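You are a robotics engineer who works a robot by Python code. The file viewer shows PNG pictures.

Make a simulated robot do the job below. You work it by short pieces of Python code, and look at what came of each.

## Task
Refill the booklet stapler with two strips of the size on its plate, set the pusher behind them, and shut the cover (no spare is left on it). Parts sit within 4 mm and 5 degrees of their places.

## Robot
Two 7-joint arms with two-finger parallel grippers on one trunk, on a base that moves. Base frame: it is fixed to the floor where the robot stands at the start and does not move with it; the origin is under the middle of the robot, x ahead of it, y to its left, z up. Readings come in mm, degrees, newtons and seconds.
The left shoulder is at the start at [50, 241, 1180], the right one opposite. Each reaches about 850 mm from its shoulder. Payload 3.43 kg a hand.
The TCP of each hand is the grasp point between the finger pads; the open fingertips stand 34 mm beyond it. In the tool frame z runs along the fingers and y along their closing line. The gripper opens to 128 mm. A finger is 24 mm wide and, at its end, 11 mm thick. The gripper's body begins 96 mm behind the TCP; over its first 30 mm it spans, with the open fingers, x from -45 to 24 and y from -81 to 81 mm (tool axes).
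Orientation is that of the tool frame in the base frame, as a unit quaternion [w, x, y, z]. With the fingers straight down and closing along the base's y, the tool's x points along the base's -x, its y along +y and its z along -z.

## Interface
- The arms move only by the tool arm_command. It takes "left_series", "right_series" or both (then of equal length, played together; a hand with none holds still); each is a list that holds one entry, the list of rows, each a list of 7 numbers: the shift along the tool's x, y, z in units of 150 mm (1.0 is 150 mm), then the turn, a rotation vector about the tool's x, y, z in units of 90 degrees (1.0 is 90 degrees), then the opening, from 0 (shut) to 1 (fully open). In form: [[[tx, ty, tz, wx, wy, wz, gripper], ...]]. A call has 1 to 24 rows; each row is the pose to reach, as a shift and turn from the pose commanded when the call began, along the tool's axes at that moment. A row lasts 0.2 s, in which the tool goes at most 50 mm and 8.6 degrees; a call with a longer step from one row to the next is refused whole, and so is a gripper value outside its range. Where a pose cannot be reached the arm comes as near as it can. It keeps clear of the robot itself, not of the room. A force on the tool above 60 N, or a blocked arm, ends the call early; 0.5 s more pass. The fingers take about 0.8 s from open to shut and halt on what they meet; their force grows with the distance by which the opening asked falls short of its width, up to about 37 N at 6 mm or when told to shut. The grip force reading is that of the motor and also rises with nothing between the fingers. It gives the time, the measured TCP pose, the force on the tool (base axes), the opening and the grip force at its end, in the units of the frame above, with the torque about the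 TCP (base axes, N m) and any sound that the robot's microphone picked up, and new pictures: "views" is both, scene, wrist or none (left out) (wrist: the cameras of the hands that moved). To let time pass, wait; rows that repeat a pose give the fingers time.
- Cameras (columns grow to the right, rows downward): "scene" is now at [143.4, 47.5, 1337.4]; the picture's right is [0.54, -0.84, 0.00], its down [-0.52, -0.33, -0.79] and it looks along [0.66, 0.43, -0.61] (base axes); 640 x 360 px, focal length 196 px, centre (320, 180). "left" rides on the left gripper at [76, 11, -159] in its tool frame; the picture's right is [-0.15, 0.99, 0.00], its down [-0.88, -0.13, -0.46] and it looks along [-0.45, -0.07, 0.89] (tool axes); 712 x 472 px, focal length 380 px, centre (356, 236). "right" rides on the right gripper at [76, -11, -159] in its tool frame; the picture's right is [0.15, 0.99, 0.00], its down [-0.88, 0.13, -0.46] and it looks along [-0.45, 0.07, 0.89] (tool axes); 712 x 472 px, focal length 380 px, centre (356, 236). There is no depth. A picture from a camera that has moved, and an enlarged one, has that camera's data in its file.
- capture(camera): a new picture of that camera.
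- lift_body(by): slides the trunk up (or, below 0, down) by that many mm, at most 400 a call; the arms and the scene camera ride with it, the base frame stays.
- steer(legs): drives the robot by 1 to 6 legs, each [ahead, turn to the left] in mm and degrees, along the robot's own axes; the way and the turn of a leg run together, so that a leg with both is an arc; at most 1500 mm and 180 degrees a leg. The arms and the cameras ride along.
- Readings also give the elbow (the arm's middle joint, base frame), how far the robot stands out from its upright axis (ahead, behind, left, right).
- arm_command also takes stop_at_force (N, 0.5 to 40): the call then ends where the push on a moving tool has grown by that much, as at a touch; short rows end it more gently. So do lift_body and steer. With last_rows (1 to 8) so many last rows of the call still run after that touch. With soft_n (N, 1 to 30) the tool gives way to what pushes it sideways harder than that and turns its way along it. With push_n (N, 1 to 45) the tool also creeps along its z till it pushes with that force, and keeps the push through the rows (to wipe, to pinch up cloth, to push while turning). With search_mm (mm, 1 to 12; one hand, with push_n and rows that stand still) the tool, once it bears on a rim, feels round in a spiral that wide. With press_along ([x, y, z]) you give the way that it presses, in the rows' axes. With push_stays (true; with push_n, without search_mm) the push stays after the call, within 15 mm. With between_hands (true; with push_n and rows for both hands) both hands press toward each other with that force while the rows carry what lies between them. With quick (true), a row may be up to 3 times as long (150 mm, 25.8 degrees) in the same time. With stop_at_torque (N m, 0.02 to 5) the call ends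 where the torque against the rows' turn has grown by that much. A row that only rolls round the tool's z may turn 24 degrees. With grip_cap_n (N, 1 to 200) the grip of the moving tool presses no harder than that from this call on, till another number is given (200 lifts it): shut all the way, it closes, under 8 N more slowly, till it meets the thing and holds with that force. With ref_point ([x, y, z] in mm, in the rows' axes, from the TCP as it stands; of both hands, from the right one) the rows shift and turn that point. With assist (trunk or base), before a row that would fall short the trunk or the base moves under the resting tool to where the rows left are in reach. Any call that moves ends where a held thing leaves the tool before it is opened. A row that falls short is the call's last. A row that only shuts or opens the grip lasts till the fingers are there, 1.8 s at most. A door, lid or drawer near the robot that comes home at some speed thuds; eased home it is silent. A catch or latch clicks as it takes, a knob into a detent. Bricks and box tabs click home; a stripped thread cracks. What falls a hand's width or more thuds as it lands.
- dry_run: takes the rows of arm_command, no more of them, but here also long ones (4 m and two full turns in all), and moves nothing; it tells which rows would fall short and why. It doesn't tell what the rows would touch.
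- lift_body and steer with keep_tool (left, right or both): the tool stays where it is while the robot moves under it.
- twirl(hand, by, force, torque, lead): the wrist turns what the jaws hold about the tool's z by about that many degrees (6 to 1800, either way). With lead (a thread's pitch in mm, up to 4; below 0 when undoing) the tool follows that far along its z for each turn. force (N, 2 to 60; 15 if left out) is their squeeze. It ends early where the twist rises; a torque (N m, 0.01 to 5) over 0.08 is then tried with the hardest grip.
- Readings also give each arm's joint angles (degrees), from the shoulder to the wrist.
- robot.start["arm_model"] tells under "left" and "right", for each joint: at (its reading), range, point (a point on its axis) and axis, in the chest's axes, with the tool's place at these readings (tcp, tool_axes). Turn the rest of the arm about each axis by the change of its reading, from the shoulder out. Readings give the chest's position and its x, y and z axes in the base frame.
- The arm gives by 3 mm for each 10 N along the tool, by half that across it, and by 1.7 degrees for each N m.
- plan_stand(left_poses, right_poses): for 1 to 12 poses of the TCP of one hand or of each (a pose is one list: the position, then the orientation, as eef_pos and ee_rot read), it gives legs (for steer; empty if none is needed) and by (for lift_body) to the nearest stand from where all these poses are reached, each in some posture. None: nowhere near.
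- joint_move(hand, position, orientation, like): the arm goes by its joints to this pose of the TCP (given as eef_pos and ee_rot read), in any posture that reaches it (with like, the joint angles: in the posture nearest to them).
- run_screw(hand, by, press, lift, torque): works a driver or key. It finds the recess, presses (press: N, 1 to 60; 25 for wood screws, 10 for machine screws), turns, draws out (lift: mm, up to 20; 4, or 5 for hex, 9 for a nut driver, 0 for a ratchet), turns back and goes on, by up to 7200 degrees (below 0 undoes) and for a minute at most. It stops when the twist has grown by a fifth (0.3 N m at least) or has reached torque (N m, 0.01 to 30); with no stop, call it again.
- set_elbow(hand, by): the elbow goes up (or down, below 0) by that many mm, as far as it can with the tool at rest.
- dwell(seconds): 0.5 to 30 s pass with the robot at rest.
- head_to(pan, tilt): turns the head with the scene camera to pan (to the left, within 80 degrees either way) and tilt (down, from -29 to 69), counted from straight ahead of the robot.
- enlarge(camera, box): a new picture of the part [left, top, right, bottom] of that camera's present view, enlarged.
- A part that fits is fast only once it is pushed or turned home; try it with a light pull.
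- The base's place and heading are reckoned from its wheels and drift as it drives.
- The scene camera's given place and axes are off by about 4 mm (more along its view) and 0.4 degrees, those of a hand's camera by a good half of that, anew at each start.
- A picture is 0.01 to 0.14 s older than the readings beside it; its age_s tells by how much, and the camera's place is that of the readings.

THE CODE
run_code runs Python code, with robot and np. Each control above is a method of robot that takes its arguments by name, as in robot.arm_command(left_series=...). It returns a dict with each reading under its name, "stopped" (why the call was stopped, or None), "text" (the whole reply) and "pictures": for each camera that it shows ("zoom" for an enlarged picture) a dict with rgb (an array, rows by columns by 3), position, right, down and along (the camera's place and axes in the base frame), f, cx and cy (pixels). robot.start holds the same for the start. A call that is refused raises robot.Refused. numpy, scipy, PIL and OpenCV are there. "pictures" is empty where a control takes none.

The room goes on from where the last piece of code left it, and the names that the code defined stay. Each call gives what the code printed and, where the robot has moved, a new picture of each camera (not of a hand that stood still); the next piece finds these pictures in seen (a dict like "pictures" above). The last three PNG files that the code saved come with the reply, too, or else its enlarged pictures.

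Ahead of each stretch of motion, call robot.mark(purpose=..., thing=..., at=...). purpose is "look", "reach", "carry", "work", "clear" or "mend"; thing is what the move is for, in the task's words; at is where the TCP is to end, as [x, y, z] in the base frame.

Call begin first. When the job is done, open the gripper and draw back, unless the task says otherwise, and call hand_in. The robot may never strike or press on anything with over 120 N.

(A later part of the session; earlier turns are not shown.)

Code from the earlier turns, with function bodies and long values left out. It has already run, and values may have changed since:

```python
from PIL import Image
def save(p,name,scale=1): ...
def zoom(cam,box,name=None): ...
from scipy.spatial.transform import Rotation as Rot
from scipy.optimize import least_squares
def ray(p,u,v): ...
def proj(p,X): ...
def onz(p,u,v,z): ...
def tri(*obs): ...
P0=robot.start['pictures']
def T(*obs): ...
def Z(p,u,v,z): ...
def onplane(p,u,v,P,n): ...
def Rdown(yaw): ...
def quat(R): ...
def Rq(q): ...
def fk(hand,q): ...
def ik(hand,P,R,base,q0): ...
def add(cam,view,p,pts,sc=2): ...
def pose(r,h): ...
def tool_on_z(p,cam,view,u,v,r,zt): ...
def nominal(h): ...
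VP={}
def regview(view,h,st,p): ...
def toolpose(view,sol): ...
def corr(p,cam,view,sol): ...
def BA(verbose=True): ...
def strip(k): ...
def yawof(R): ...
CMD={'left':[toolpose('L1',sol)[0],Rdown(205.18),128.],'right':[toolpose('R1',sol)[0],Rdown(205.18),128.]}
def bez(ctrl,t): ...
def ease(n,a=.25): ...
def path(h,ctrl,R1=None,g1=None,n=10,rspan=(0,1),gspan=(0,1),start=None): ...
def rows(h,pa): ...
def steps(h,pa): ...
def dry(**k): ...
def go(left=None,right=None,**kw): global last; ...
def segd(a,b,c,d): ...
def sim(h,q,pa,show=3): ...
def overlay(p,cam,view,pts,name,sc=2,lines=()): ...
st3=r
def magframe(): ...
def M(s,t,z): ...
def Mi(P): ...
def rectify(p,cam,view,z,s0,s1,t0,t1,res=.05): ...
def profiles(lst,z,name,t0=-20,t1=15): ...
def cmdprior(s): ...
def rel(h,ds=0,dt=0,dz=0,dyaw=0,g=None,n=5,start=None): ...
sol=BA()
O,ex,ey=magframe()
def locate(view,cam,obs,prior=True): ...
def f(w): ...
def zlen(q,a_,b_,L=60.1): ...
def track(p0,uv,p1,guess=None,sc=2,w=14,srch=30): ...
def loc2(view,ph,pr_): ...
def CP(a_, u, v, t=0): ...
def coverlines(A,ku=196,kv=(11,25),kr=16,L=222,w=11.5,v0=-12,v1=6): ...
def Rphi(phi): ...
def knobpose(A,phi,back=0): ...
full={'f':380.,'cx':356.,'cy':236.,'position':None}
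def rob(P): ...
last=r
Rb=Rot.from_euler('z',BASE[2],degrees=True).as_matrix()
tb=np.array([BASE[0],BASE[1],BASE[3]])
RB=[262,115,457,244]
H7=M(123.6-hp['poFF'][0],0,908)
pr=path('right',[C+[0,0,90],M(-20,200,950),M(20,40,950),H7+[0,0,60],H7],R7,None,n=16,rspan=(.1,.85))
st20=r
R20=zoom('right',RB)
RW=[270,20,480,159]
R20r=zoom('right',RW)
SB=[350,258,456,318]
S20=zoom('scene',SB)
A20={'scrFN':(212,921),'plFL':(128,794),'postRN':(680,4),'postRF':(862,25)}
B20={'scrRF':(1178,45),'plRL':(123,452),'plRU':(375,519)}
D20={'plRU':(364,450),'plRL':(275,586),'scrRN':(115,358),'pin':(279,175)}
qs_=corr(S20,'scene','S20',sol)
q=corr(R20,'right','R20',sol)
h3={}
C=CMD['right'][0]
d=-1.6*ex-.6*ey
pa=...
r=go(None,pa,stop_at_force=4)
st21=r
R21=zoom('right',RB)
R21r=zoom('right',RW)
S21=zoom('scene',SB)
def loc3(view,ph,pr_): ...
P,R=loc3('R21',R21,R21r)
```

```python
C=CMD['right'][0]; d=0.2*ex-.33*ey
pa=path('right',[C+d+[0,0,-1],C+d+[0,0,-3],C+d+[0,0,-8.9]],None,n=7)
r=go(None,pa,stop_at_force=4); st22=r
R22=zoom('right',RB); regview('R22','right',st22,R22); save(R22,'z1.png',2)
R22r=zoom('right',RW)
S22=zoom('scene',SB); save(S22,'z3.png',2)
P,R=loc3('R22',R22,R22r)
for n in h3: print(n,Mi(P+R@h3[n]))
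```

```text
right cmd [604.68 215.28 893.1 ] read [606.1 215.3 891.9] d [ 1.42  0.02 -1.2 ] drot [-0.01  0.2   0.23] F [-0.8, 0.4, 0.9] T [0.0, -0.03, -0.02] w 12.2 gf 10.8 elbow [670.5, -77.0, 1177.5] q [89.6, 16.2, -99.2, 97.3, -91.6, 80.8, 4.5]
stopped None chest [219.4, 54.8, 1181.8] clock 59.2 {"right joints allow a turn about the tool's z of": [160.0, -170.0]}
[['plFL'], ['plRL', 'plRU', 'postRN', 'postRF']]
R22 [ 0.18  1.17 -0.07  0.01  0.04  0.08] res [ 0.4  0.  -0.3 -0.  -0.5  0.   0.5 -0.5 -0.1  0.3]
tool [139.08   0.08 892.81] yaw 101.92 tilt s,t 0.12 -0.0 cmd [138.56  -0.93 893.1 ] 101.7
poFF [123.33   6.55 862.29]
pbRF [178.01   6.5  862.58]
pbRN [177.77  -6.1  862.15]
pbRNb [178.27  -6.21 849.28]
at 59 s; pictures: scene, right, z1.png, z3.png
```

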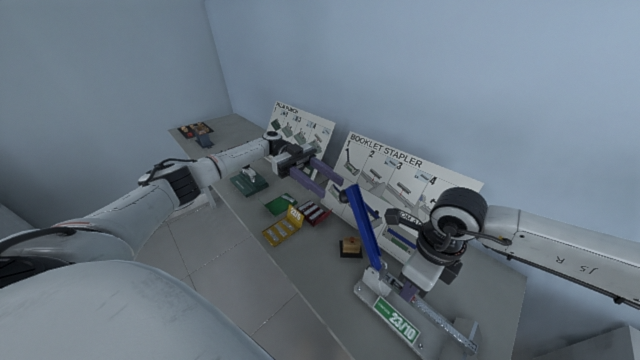

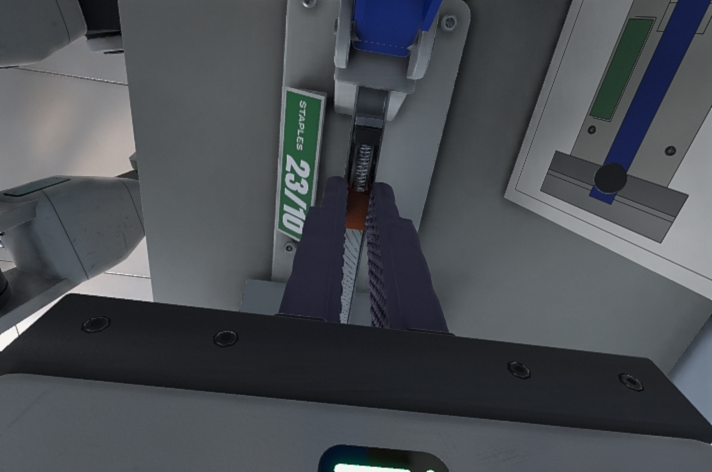

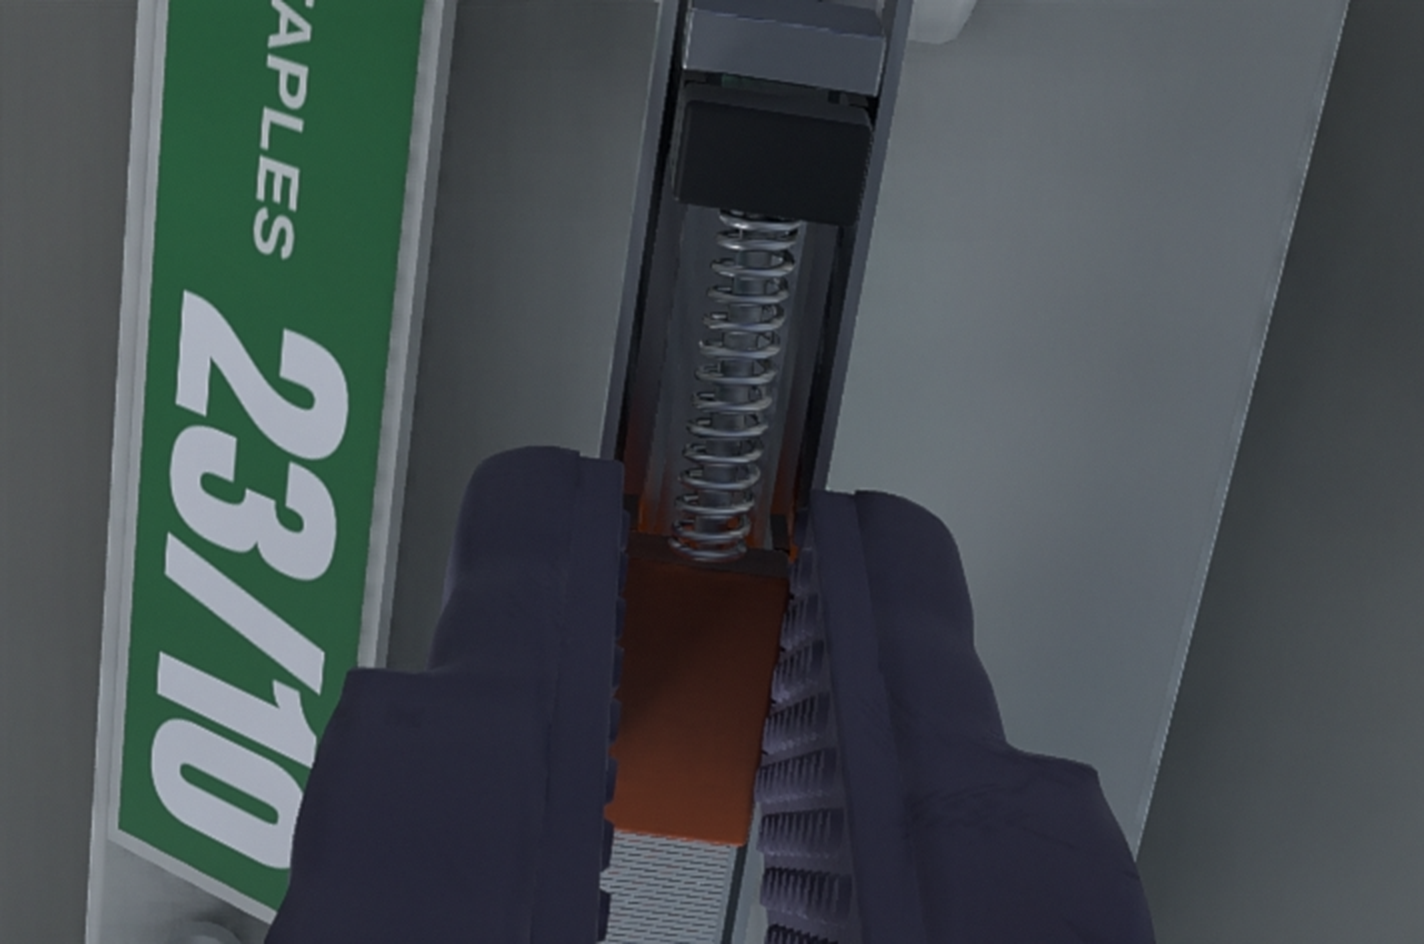

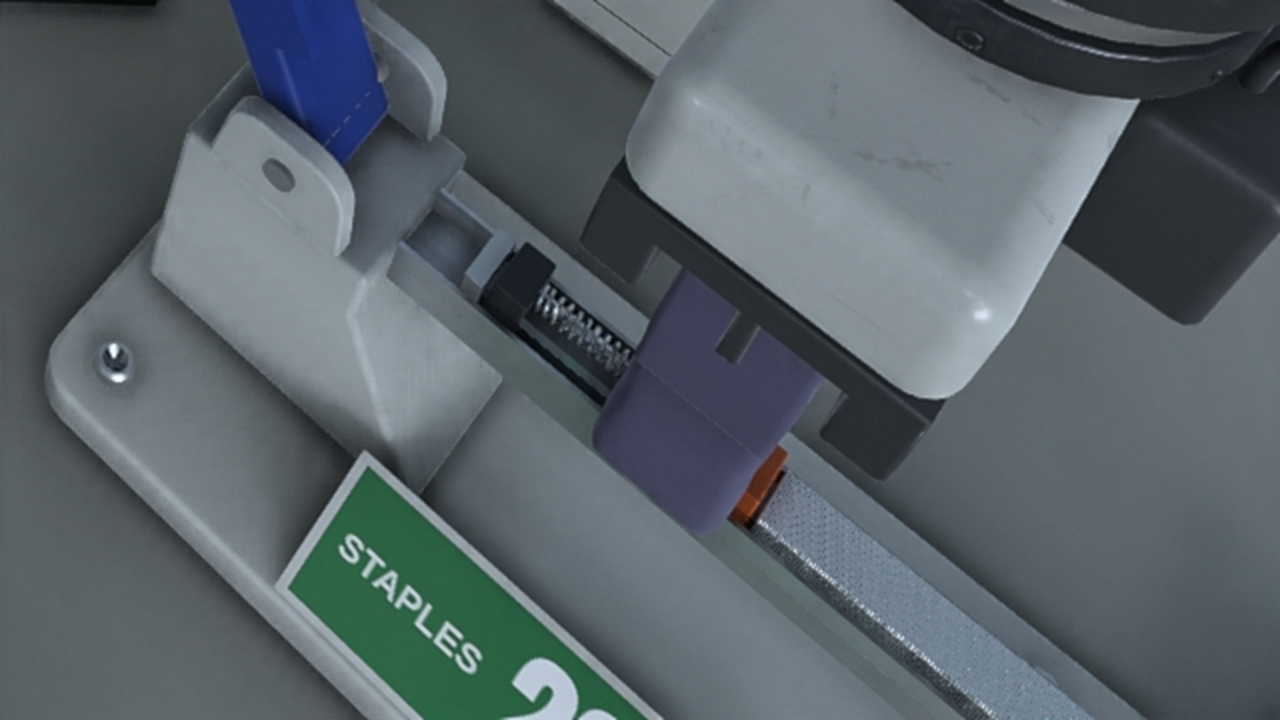

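```python
C=CMD['right'][0]; PK=M(-230,10,990)
robot.mark(purpose='clear',thing='pusher',at=PK.tolist())
pa=[[C,CMD['right'][1],24.]]*2
pa+=path('right',[C+[0,0,70],C+[0,0,90],M(20,0,990),PK],None,60,n=16,gspan=(.25,.8),start=pa[-1])
dry(right=pa)
r=go(None,pa); st23=r
S23=zoom('scene',SB); save(S23,'z1.png',2)
S23n=zoom('scene',[390,290,496,350]); save(S23n,'z2.png',2)
L23=zoom('left',[255,125,450,254]); regview('L23','left',st23,L23)
S23k=zoom('scene',[290,160,396,220])
overlay(L23,'left','L23',[],'a.png',1,coverlines(120,198,(24,35),17.5,224)); overlay(S23k,'scene','S20',[],'b.png',1,coverlines(120,198,(24,35),17.5,224))
im=Image.new('RGB',(1352,472)); im.paste(Image.open('a.png'),(0,0)); im.paste(Image.open('b.png'),(712,0)); import os; os.remove('a.png'); os.remove('b.png'); im.save('z3.png')
```

```text
{'right': (np.float64(32.918227795364174), np.float64(9.318024808932642e-18))}
every row is in reach
right cmd [ 690.24 -143.39  990.  ] read [ 691.8 -143.   990.2] d [1.56 0.39 0.2 ] drot [-0.1   0.27 -0.09] F [-0.1, -0.4, 0.1] T [-0.01, -0.02, -0.03] w 59.6 gf 0.0 elbow [540.6, -399.1, 1189.7] q [101.2, 84.9, -92.4, 122.6, -84.3, 96.8, -38.5]
stopped None chest [219.2, 55.6, 1179.4] clock 63.6 {"right joints allow a turn about the tool's z of": [210.0, -130.0], 'the right forearm leant on something, up to 7 N': ''}
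at 64 s; pictures: scene, right, z1.png, z2.png, z3.png
```

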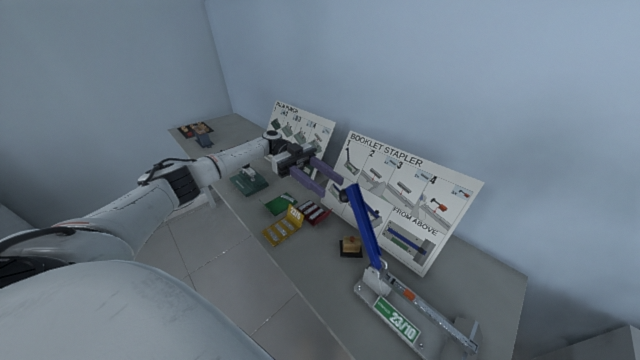

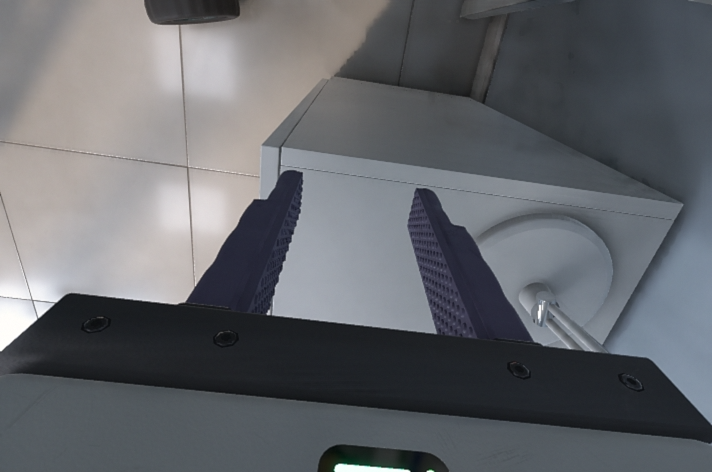

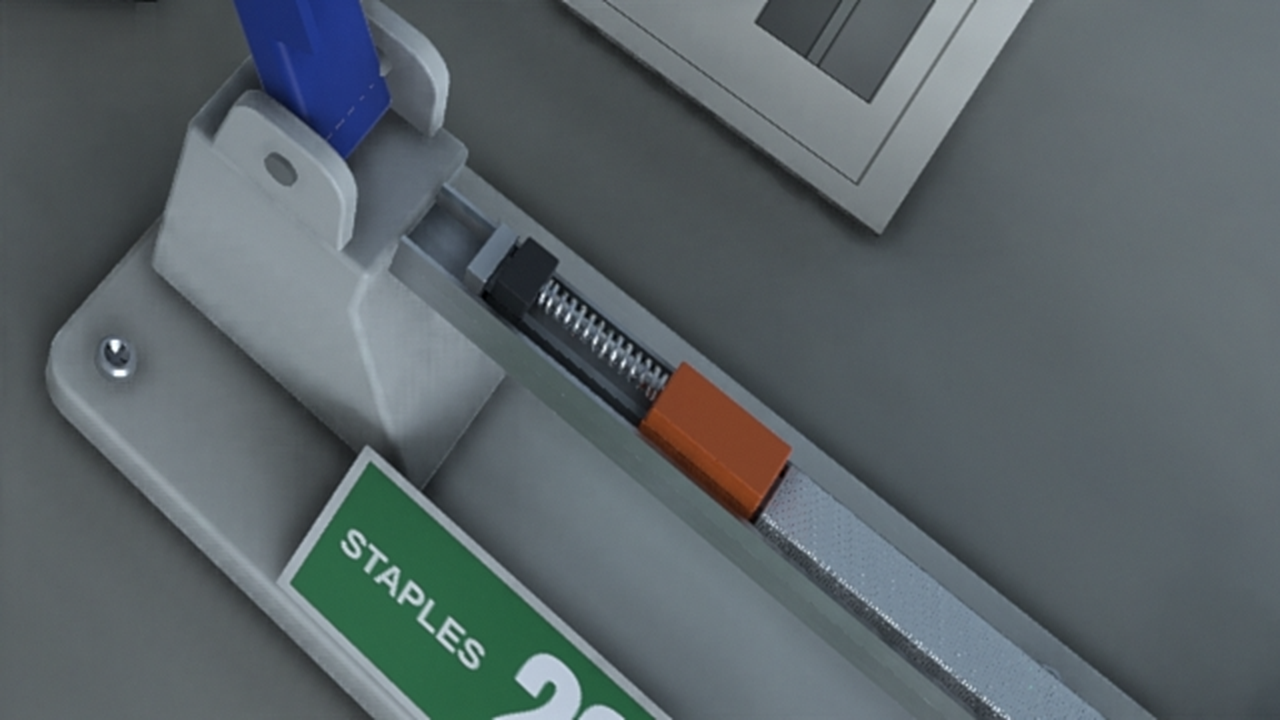

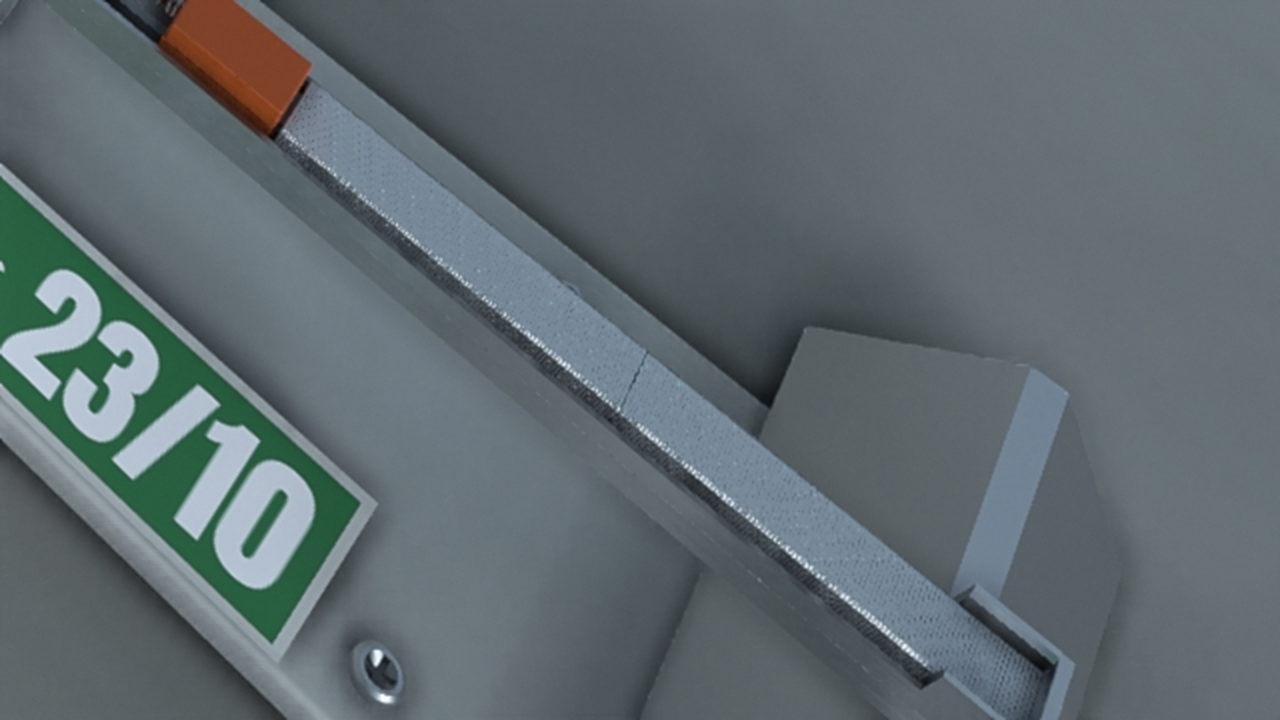

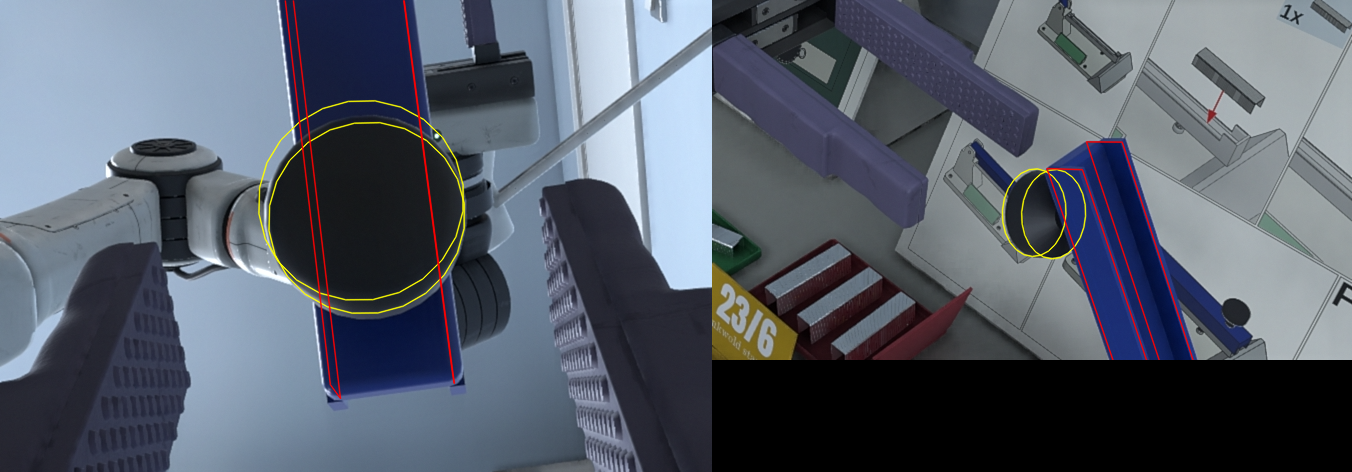

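```python
print(st23['text'])
Lf=robot.capture(camera='left')['pictures']['left']; save(Lf,'z1.png',2)
Ll=zoom('left',[335,95,475,230]); save(Ll,'z2.png',2)
R23l=zoom('right',[440,180,712,360]); regview('R23','right',st23,R23l); save(R23l,'z3.png',2)
```

```text
clock: 63.6
left_eef_pos: [549.7, 485.5, 1029.6]
left_ee_rot: [0.523, 0.467, 0.573, -0.425]
left_force: [0.2, 0.6, -0.6]
left_ft_torque: [-0.01, 0.03, -0.02]
left_grip_width: 55.5
left_grip_force: 0.1
left_joint angles: [58.8, 50.1, -57.1, 56.7, 153.3, -101.3, -95.3]
left_elbow: [233.3, 580.0, 1079.8]
right_eef_pos: [691.8, -143.0, 990.2]
right_ee_rot: [-0.001, 0.632, 0.775, -0.001]
right_force: [-0.1, -0.4, 0.1]
right_ft_torque: [-0.01, -0.02, -0.03]
right_grip_width: 59.6
right_grip_force: 0.0
right_joint angles: [101.2, 84.9, -92.4, 122.6, -84.3, 96.8, -38.5]
right_elbow: [540.6, -399.1, 1189.7]
right joints allow a turn about the tool's z of: [210.0, -130.0]
the right forearm leant on something, up to 7 N
trunk travel left (down, up): [-352.0, 49.0]
robot x, y, heading: [224.1, 55.0, 25.0]
stands out: [579.0, 280.0, 537.0, 610.0]
chest position: [219.2, 55.6, 1179.4]
chest axes: [[0.9053, 0.4247, 0.0], [-0.4247, 0.9053, 0.0], [0.0, 0.0, 1.0]]
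head pan, tilt: [32.9, 37.9]
at 64 s; pictures: z1.png, z2.png, z3.png
```

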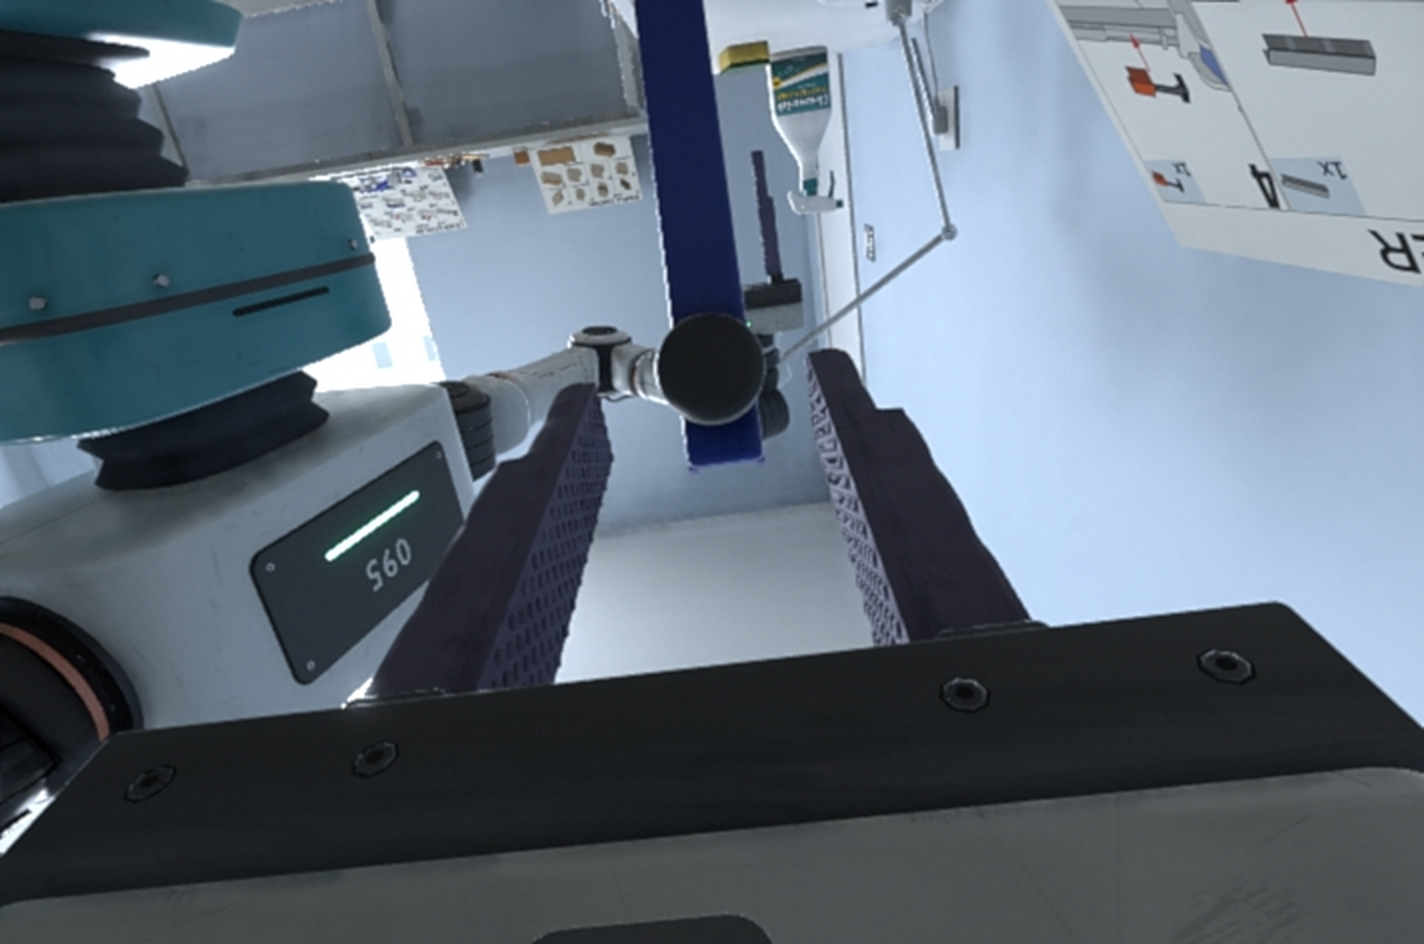

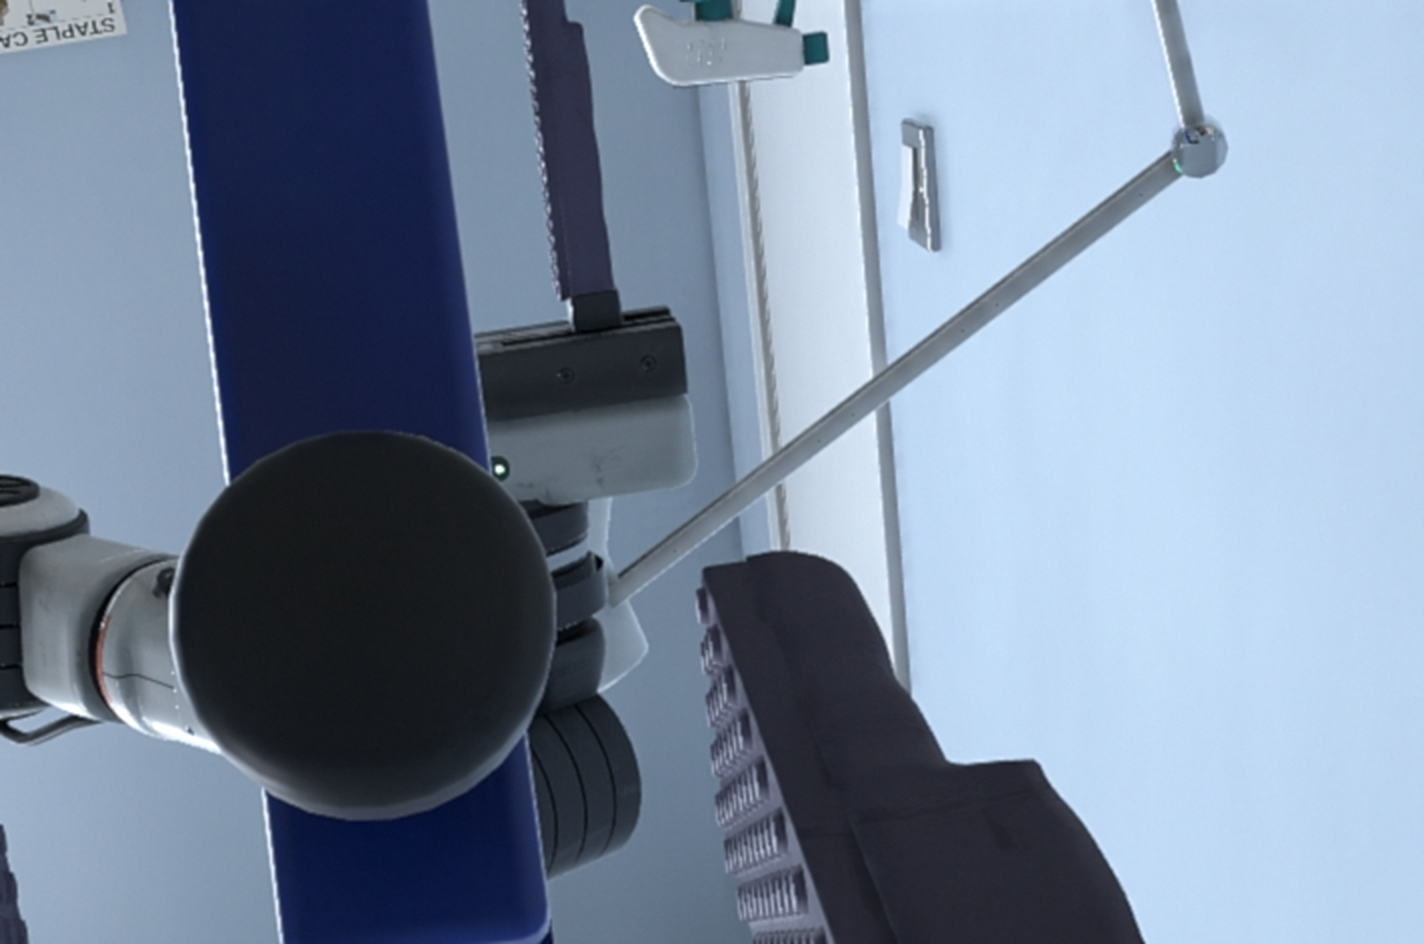

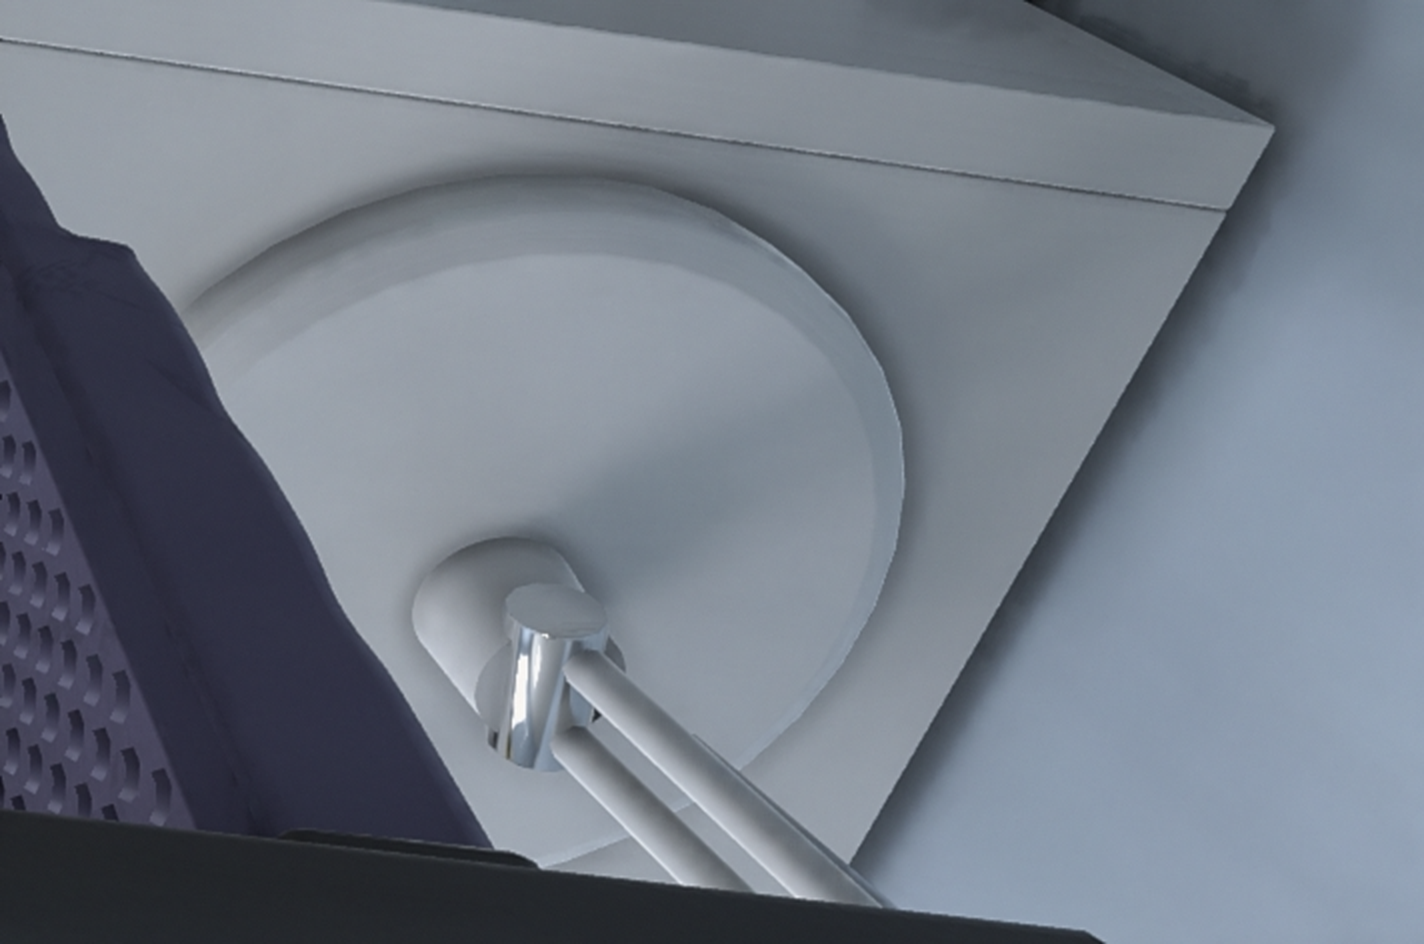

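```python
q=corr(R23l,'right','R23',sol); qs0=corr(P0['scene'],'scene','S0',sol); ql=corr(Lf,'left','L23',sol); qll=corr(Ll,'left','L23',sol)
Y,e=tri((q,1227/2,211/2),(qs0,456,186)); print('cab top back corner',Y,e); zc=Y[2]
rim=[Z(q,u,v,zc) for u,v in[(190,305),(300,232),(420,188),(540,174),(650,185),(760,235)]]
s=least_squares(lambda w:[np.hypot(*(p[:2]-w[:2]))-w[2] for p in rim],[880,-220,80]); print('base',s.x,Mi(np.r_[s.x[:2],zc]))
piv,e=tri((q,540/2,680/2),(ql,898/2,14/2)); print('pivot',piv,e,Mi(piv))
circ=[np.array([s.x[0]+s.x[2]*np.cos(t),s.x[1]+s.x[2]*np.sin(t),zc]) for t in np.linspace(0,6.283,40)]
neck,e=tri((qll,612/2,595/2),(qs0,640,121)); print('neck?',neck,e,Mi(neck))
Pn=[Rb@p+tb for p in fk('right',last['right_joint angles'])[2]]; print([p.round(0) for p in Pn])
ray_pts=[ray(qll,1200/2,150/2)[0]+ray(qll,1200/2,150/2)[1]*d for d in(900,1100)]; ray2=[ray(qll,612/2,595/2)[0]+ray(qll,612/2,595/2)[1]*d for d in(900,1100)]
overlay(P0['scene'],'scene','S0',[piv],'z1.png',4,[(a_,b_,(255,0,0)) for a_,b_ in zip(circ[:-1],circ[1:])]+[(ray_pts[0],ray_pts[1],(0,255,0)),(ray2[0],ray2[1],(255,255,0))])
im=Image.open('z1.png').crop((1700,300,2560,1000)); im.save('z1.png')
VP['R3']=('right',np.array(st3['right_eef_pos']),Rq(st3['right_ee_rot'])); uv=proj(corr(full,'right','R3',sol),circ); print('in R3: right',uv[uv[:,0].argmax()],'top',uv[uv[:,1].argmin()],'corner',proj(corr(full,'right','R3',sol),Y))
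print(seen.keys())
print('shade top now',proj(ql,ray(qll,648/2,648/2)[0]+1000*ray(qll,648/2,648/2)[1]))
```

```text
cab top back corner [1049.14 -107.31  776.61] [7.98 7.98]
base [ 939.97 -240.94   90.67] [-376.24  234.71  776.61]
pivot [ 923.5  -232.69  842.61] [0.53 0.53] [-364.82  220.26  842.61]
neck? [ 759.68 -260.81 1202.43] [2.75 2.75] [-359.08   54.14 1202.43]
[array([ 339.,  -85., 1181.]), array([ 366., -143., 1181.]), array([ 413., -224., 1183.]), array([ 539., -401., 1190.]), array([ 600., -326., 1203.]), array([ 691., -145., 1227.]), array([ 691., -145., 1172.])]
in R3: right [530.51 292.38] top [464.47 235.14] corner [600.37 256.09]
dict_keys(['scene', 'right', 'left'])
shade top now [395.84 187.67]
at 64 s; pictures: z1.png
```

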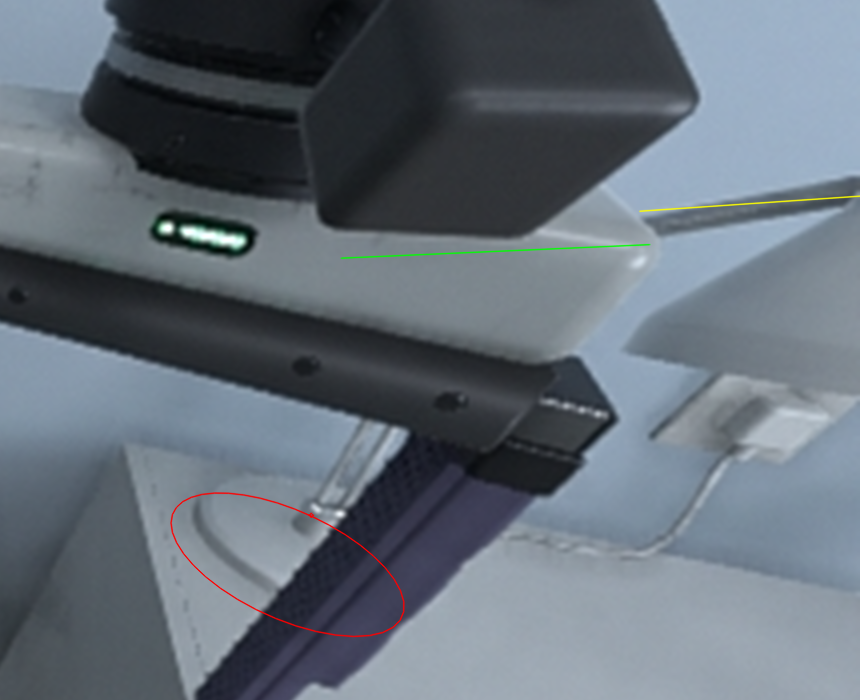

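```python
PK2=M(-208,-58,990)
pa=path('right',[PK2],None,None,n=6); dry(right=pa); sim('right',last['right_joint angles'],pa,5)
robot.mark(purpose='mend',thing='right arm, clear of the desk lamp',at=PK2.tolist())
r=go(None,pa); st24=r
Ll2=zoom('left',[335,95,475,230]); save(Ll2,'z2.png',2)
Y,e=tri((q,1275/2,127/2),(qs0,456.5,186)); print('cab top back corner',Y,e); zc=Y[2]
rim=[Z(q,u,v,zc) for u,v in[(190,305),(300,232),(420,188),(540,174),(650,185),(760,235)]]
s=least_squares(lambda w:[np.hypot(*(p[:2]-w[:2]))-w[2] for p in rim],[880,-220,80]); print('base',s.x)
circ=[np.array([s.x[0]+s.x[2]*np.cos(t),s.x[1]+s.x[2]*np.sin(t),zc]) for t in np.linspace(0,6.283,40)]
uv=proj(corr(full,'right','R3',sol),circ); print('in R3: right',uv[uv[:,0].argmax()],'top',uv[uv[:,1].argmin()],'corner',proj(corr(full,'right','R3',sol),Y))
overlay(P0['scene'],'scene','S0',[piv],'z1.png',4,[(a_,b_,(255,0,0)) for a_,b_ in zip(circ[:-1],circ[1:])])
Image.open('z1.png').crop((1700,300,2560,1000)).save('z1.png')
```

```text
{'right': (np.float64(14.565952487939452), np.float64(1.2806385300891896e-17))}
every row is in reach
   [ 684. -143.  990.] [101.  85. -92. 124. -84.  97. -37.] 0.0 [ 537. -403. 1189.] 539
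   [ 619. -136.  990.] [102.  90. -91. 138. -82.  97. -28.] 0.0 [ 516. -416. 1185.] 525
right cmd [ 619.19 -135.66  990.  ] read [ 620.7 -136.2  990.4] d [ 1.51 -0.54  0.4 ] drot [-0.17  0.19 -0.09] F [0.6, 0.4, -0.2] T [0.0, 0.0, 0.01] w 59.6 gf 0.1 elbow [516.3, -415.0, 1183.9] q [101.1, 89.9, -89.8, 137.7, -81.7, 97.6, -28.2]
stopped None chest [219.3, 55.7, 1179.4] clock 65.2 {"right joints allow a turn about the tool's z of": [200.0, -140.0]}
cab top back corner [1022.65  -95.96  795.92] [0.87 0.87]
base [ 925.73 -232.11   85.98]
in R3: right [528.88 292.16] top [462.77 234.97] corner [600.55 246.78]
at 65 s; pictures: scene, right, z2.png, z1.png
```

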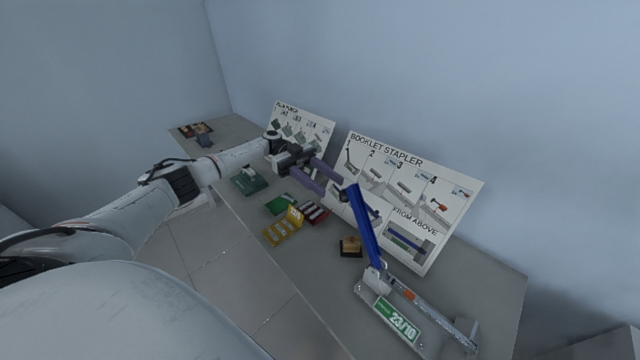

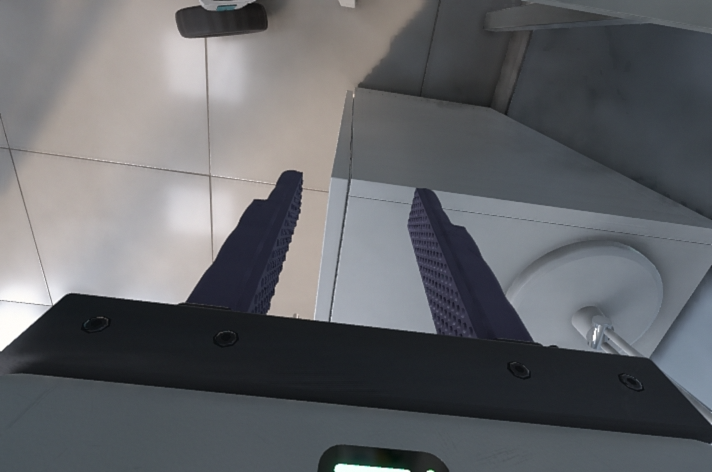

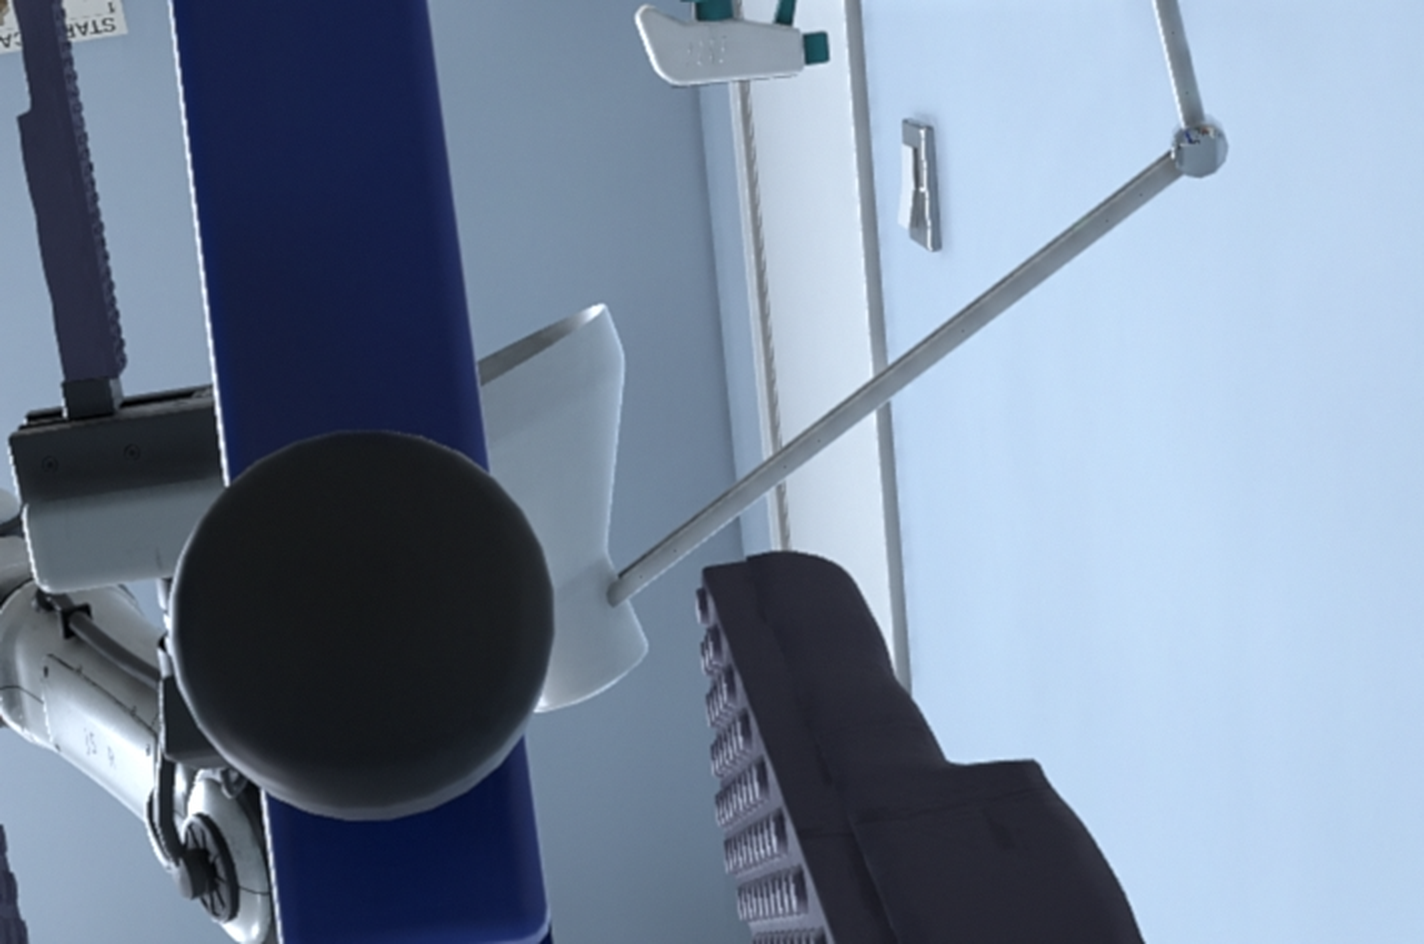

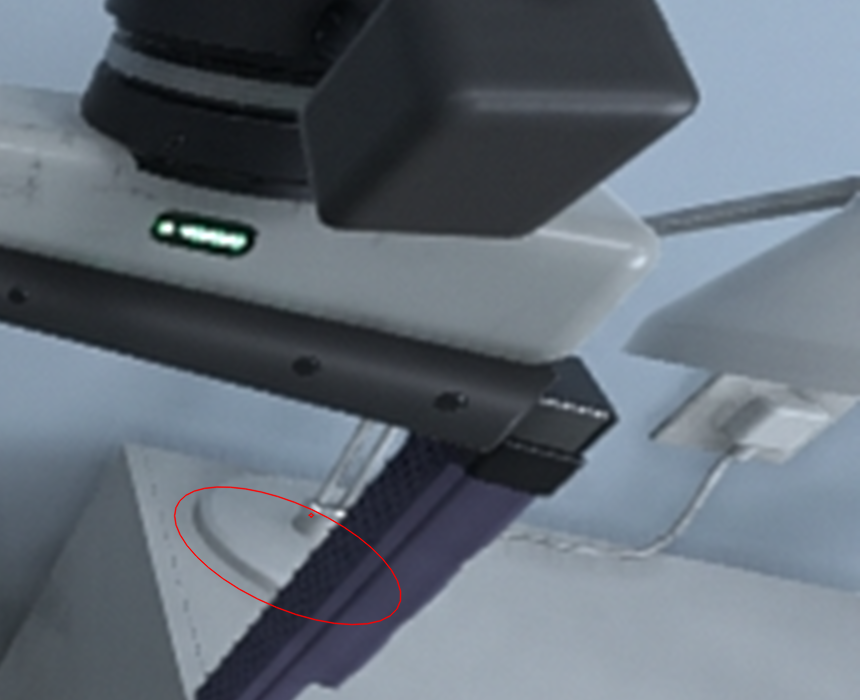

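```python
rim0=[onz(qs0,(1700+u)/4,(300+v)/4,zc) for u,v in[(194,512),(203,540),(233,570),(268,592)]]
s0_=least_squares(lambda w:[np.hypot(*(p[:2]-w[:2]))-s.x[2] for p in rim0],[930,-250]); print('base at start',s0_.x,s0_.fun,'now',s.x[:2],'shift',np.linalg.norm(s0_.x-s.x[:2]))
q3=corr(full,'right','R3',sol); rim3=[onz(q3,u,v,zc) for u,v in[(445,251),(470,250),(495,255),(515,266)]]+[onz(q3,536,305,zc+10)]
s3_=least_squares(lambda w:[np.hypot(*(p[:2]-w[:2]))-s.x[2] for p in rim3],[930,-250]); print('base in R3',s3_.x,s3_.fun)
pL=seen['left']; print(pL['position'],Lf['position'],pL['age_s'])
im=np.hstack([pL['rgb'][0:240,340:500],Lf['rgb'][0:240,340:500]]); Image.fromarray(im.astype(np.uint8)).resize((1280,960),Image.LANCZOS).save('z1.png')
R24l=zoom('right',[490,225,712,372]); regview('R24','right',st24,R24l); save(R24l,'z2.png',2)
print('neck at start',onz(qs0,640,121,1202),'pivot at start',onz(qs0,(1700+328)/4,(300+512)/4,843))
print('axle now',Z(q,556,612,848),Z(q,525,750,848))
```

```text
base at start [ 937.56 -247.46] [-0.37  0.4   0.22 -0.38] now [ 925.73 -232.11] shift 19.377491046798404
base in R3 [ 940.06 -244.52] [ 1.65 -0.58 -1.04 -0.38  1.13]
[526.1 650.4 968.7] [526.  650.4 968.7] 0.031
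neck at start [ 773.96 -266.45 1202.  ] pivot at start [ 936.24 -245.3   843.  ]
axle now [ 913.72 -215.22  848.  ] [ 926.19 -245.4   848.  ]
at 65 s; pictures: z1.png, z2.png
```

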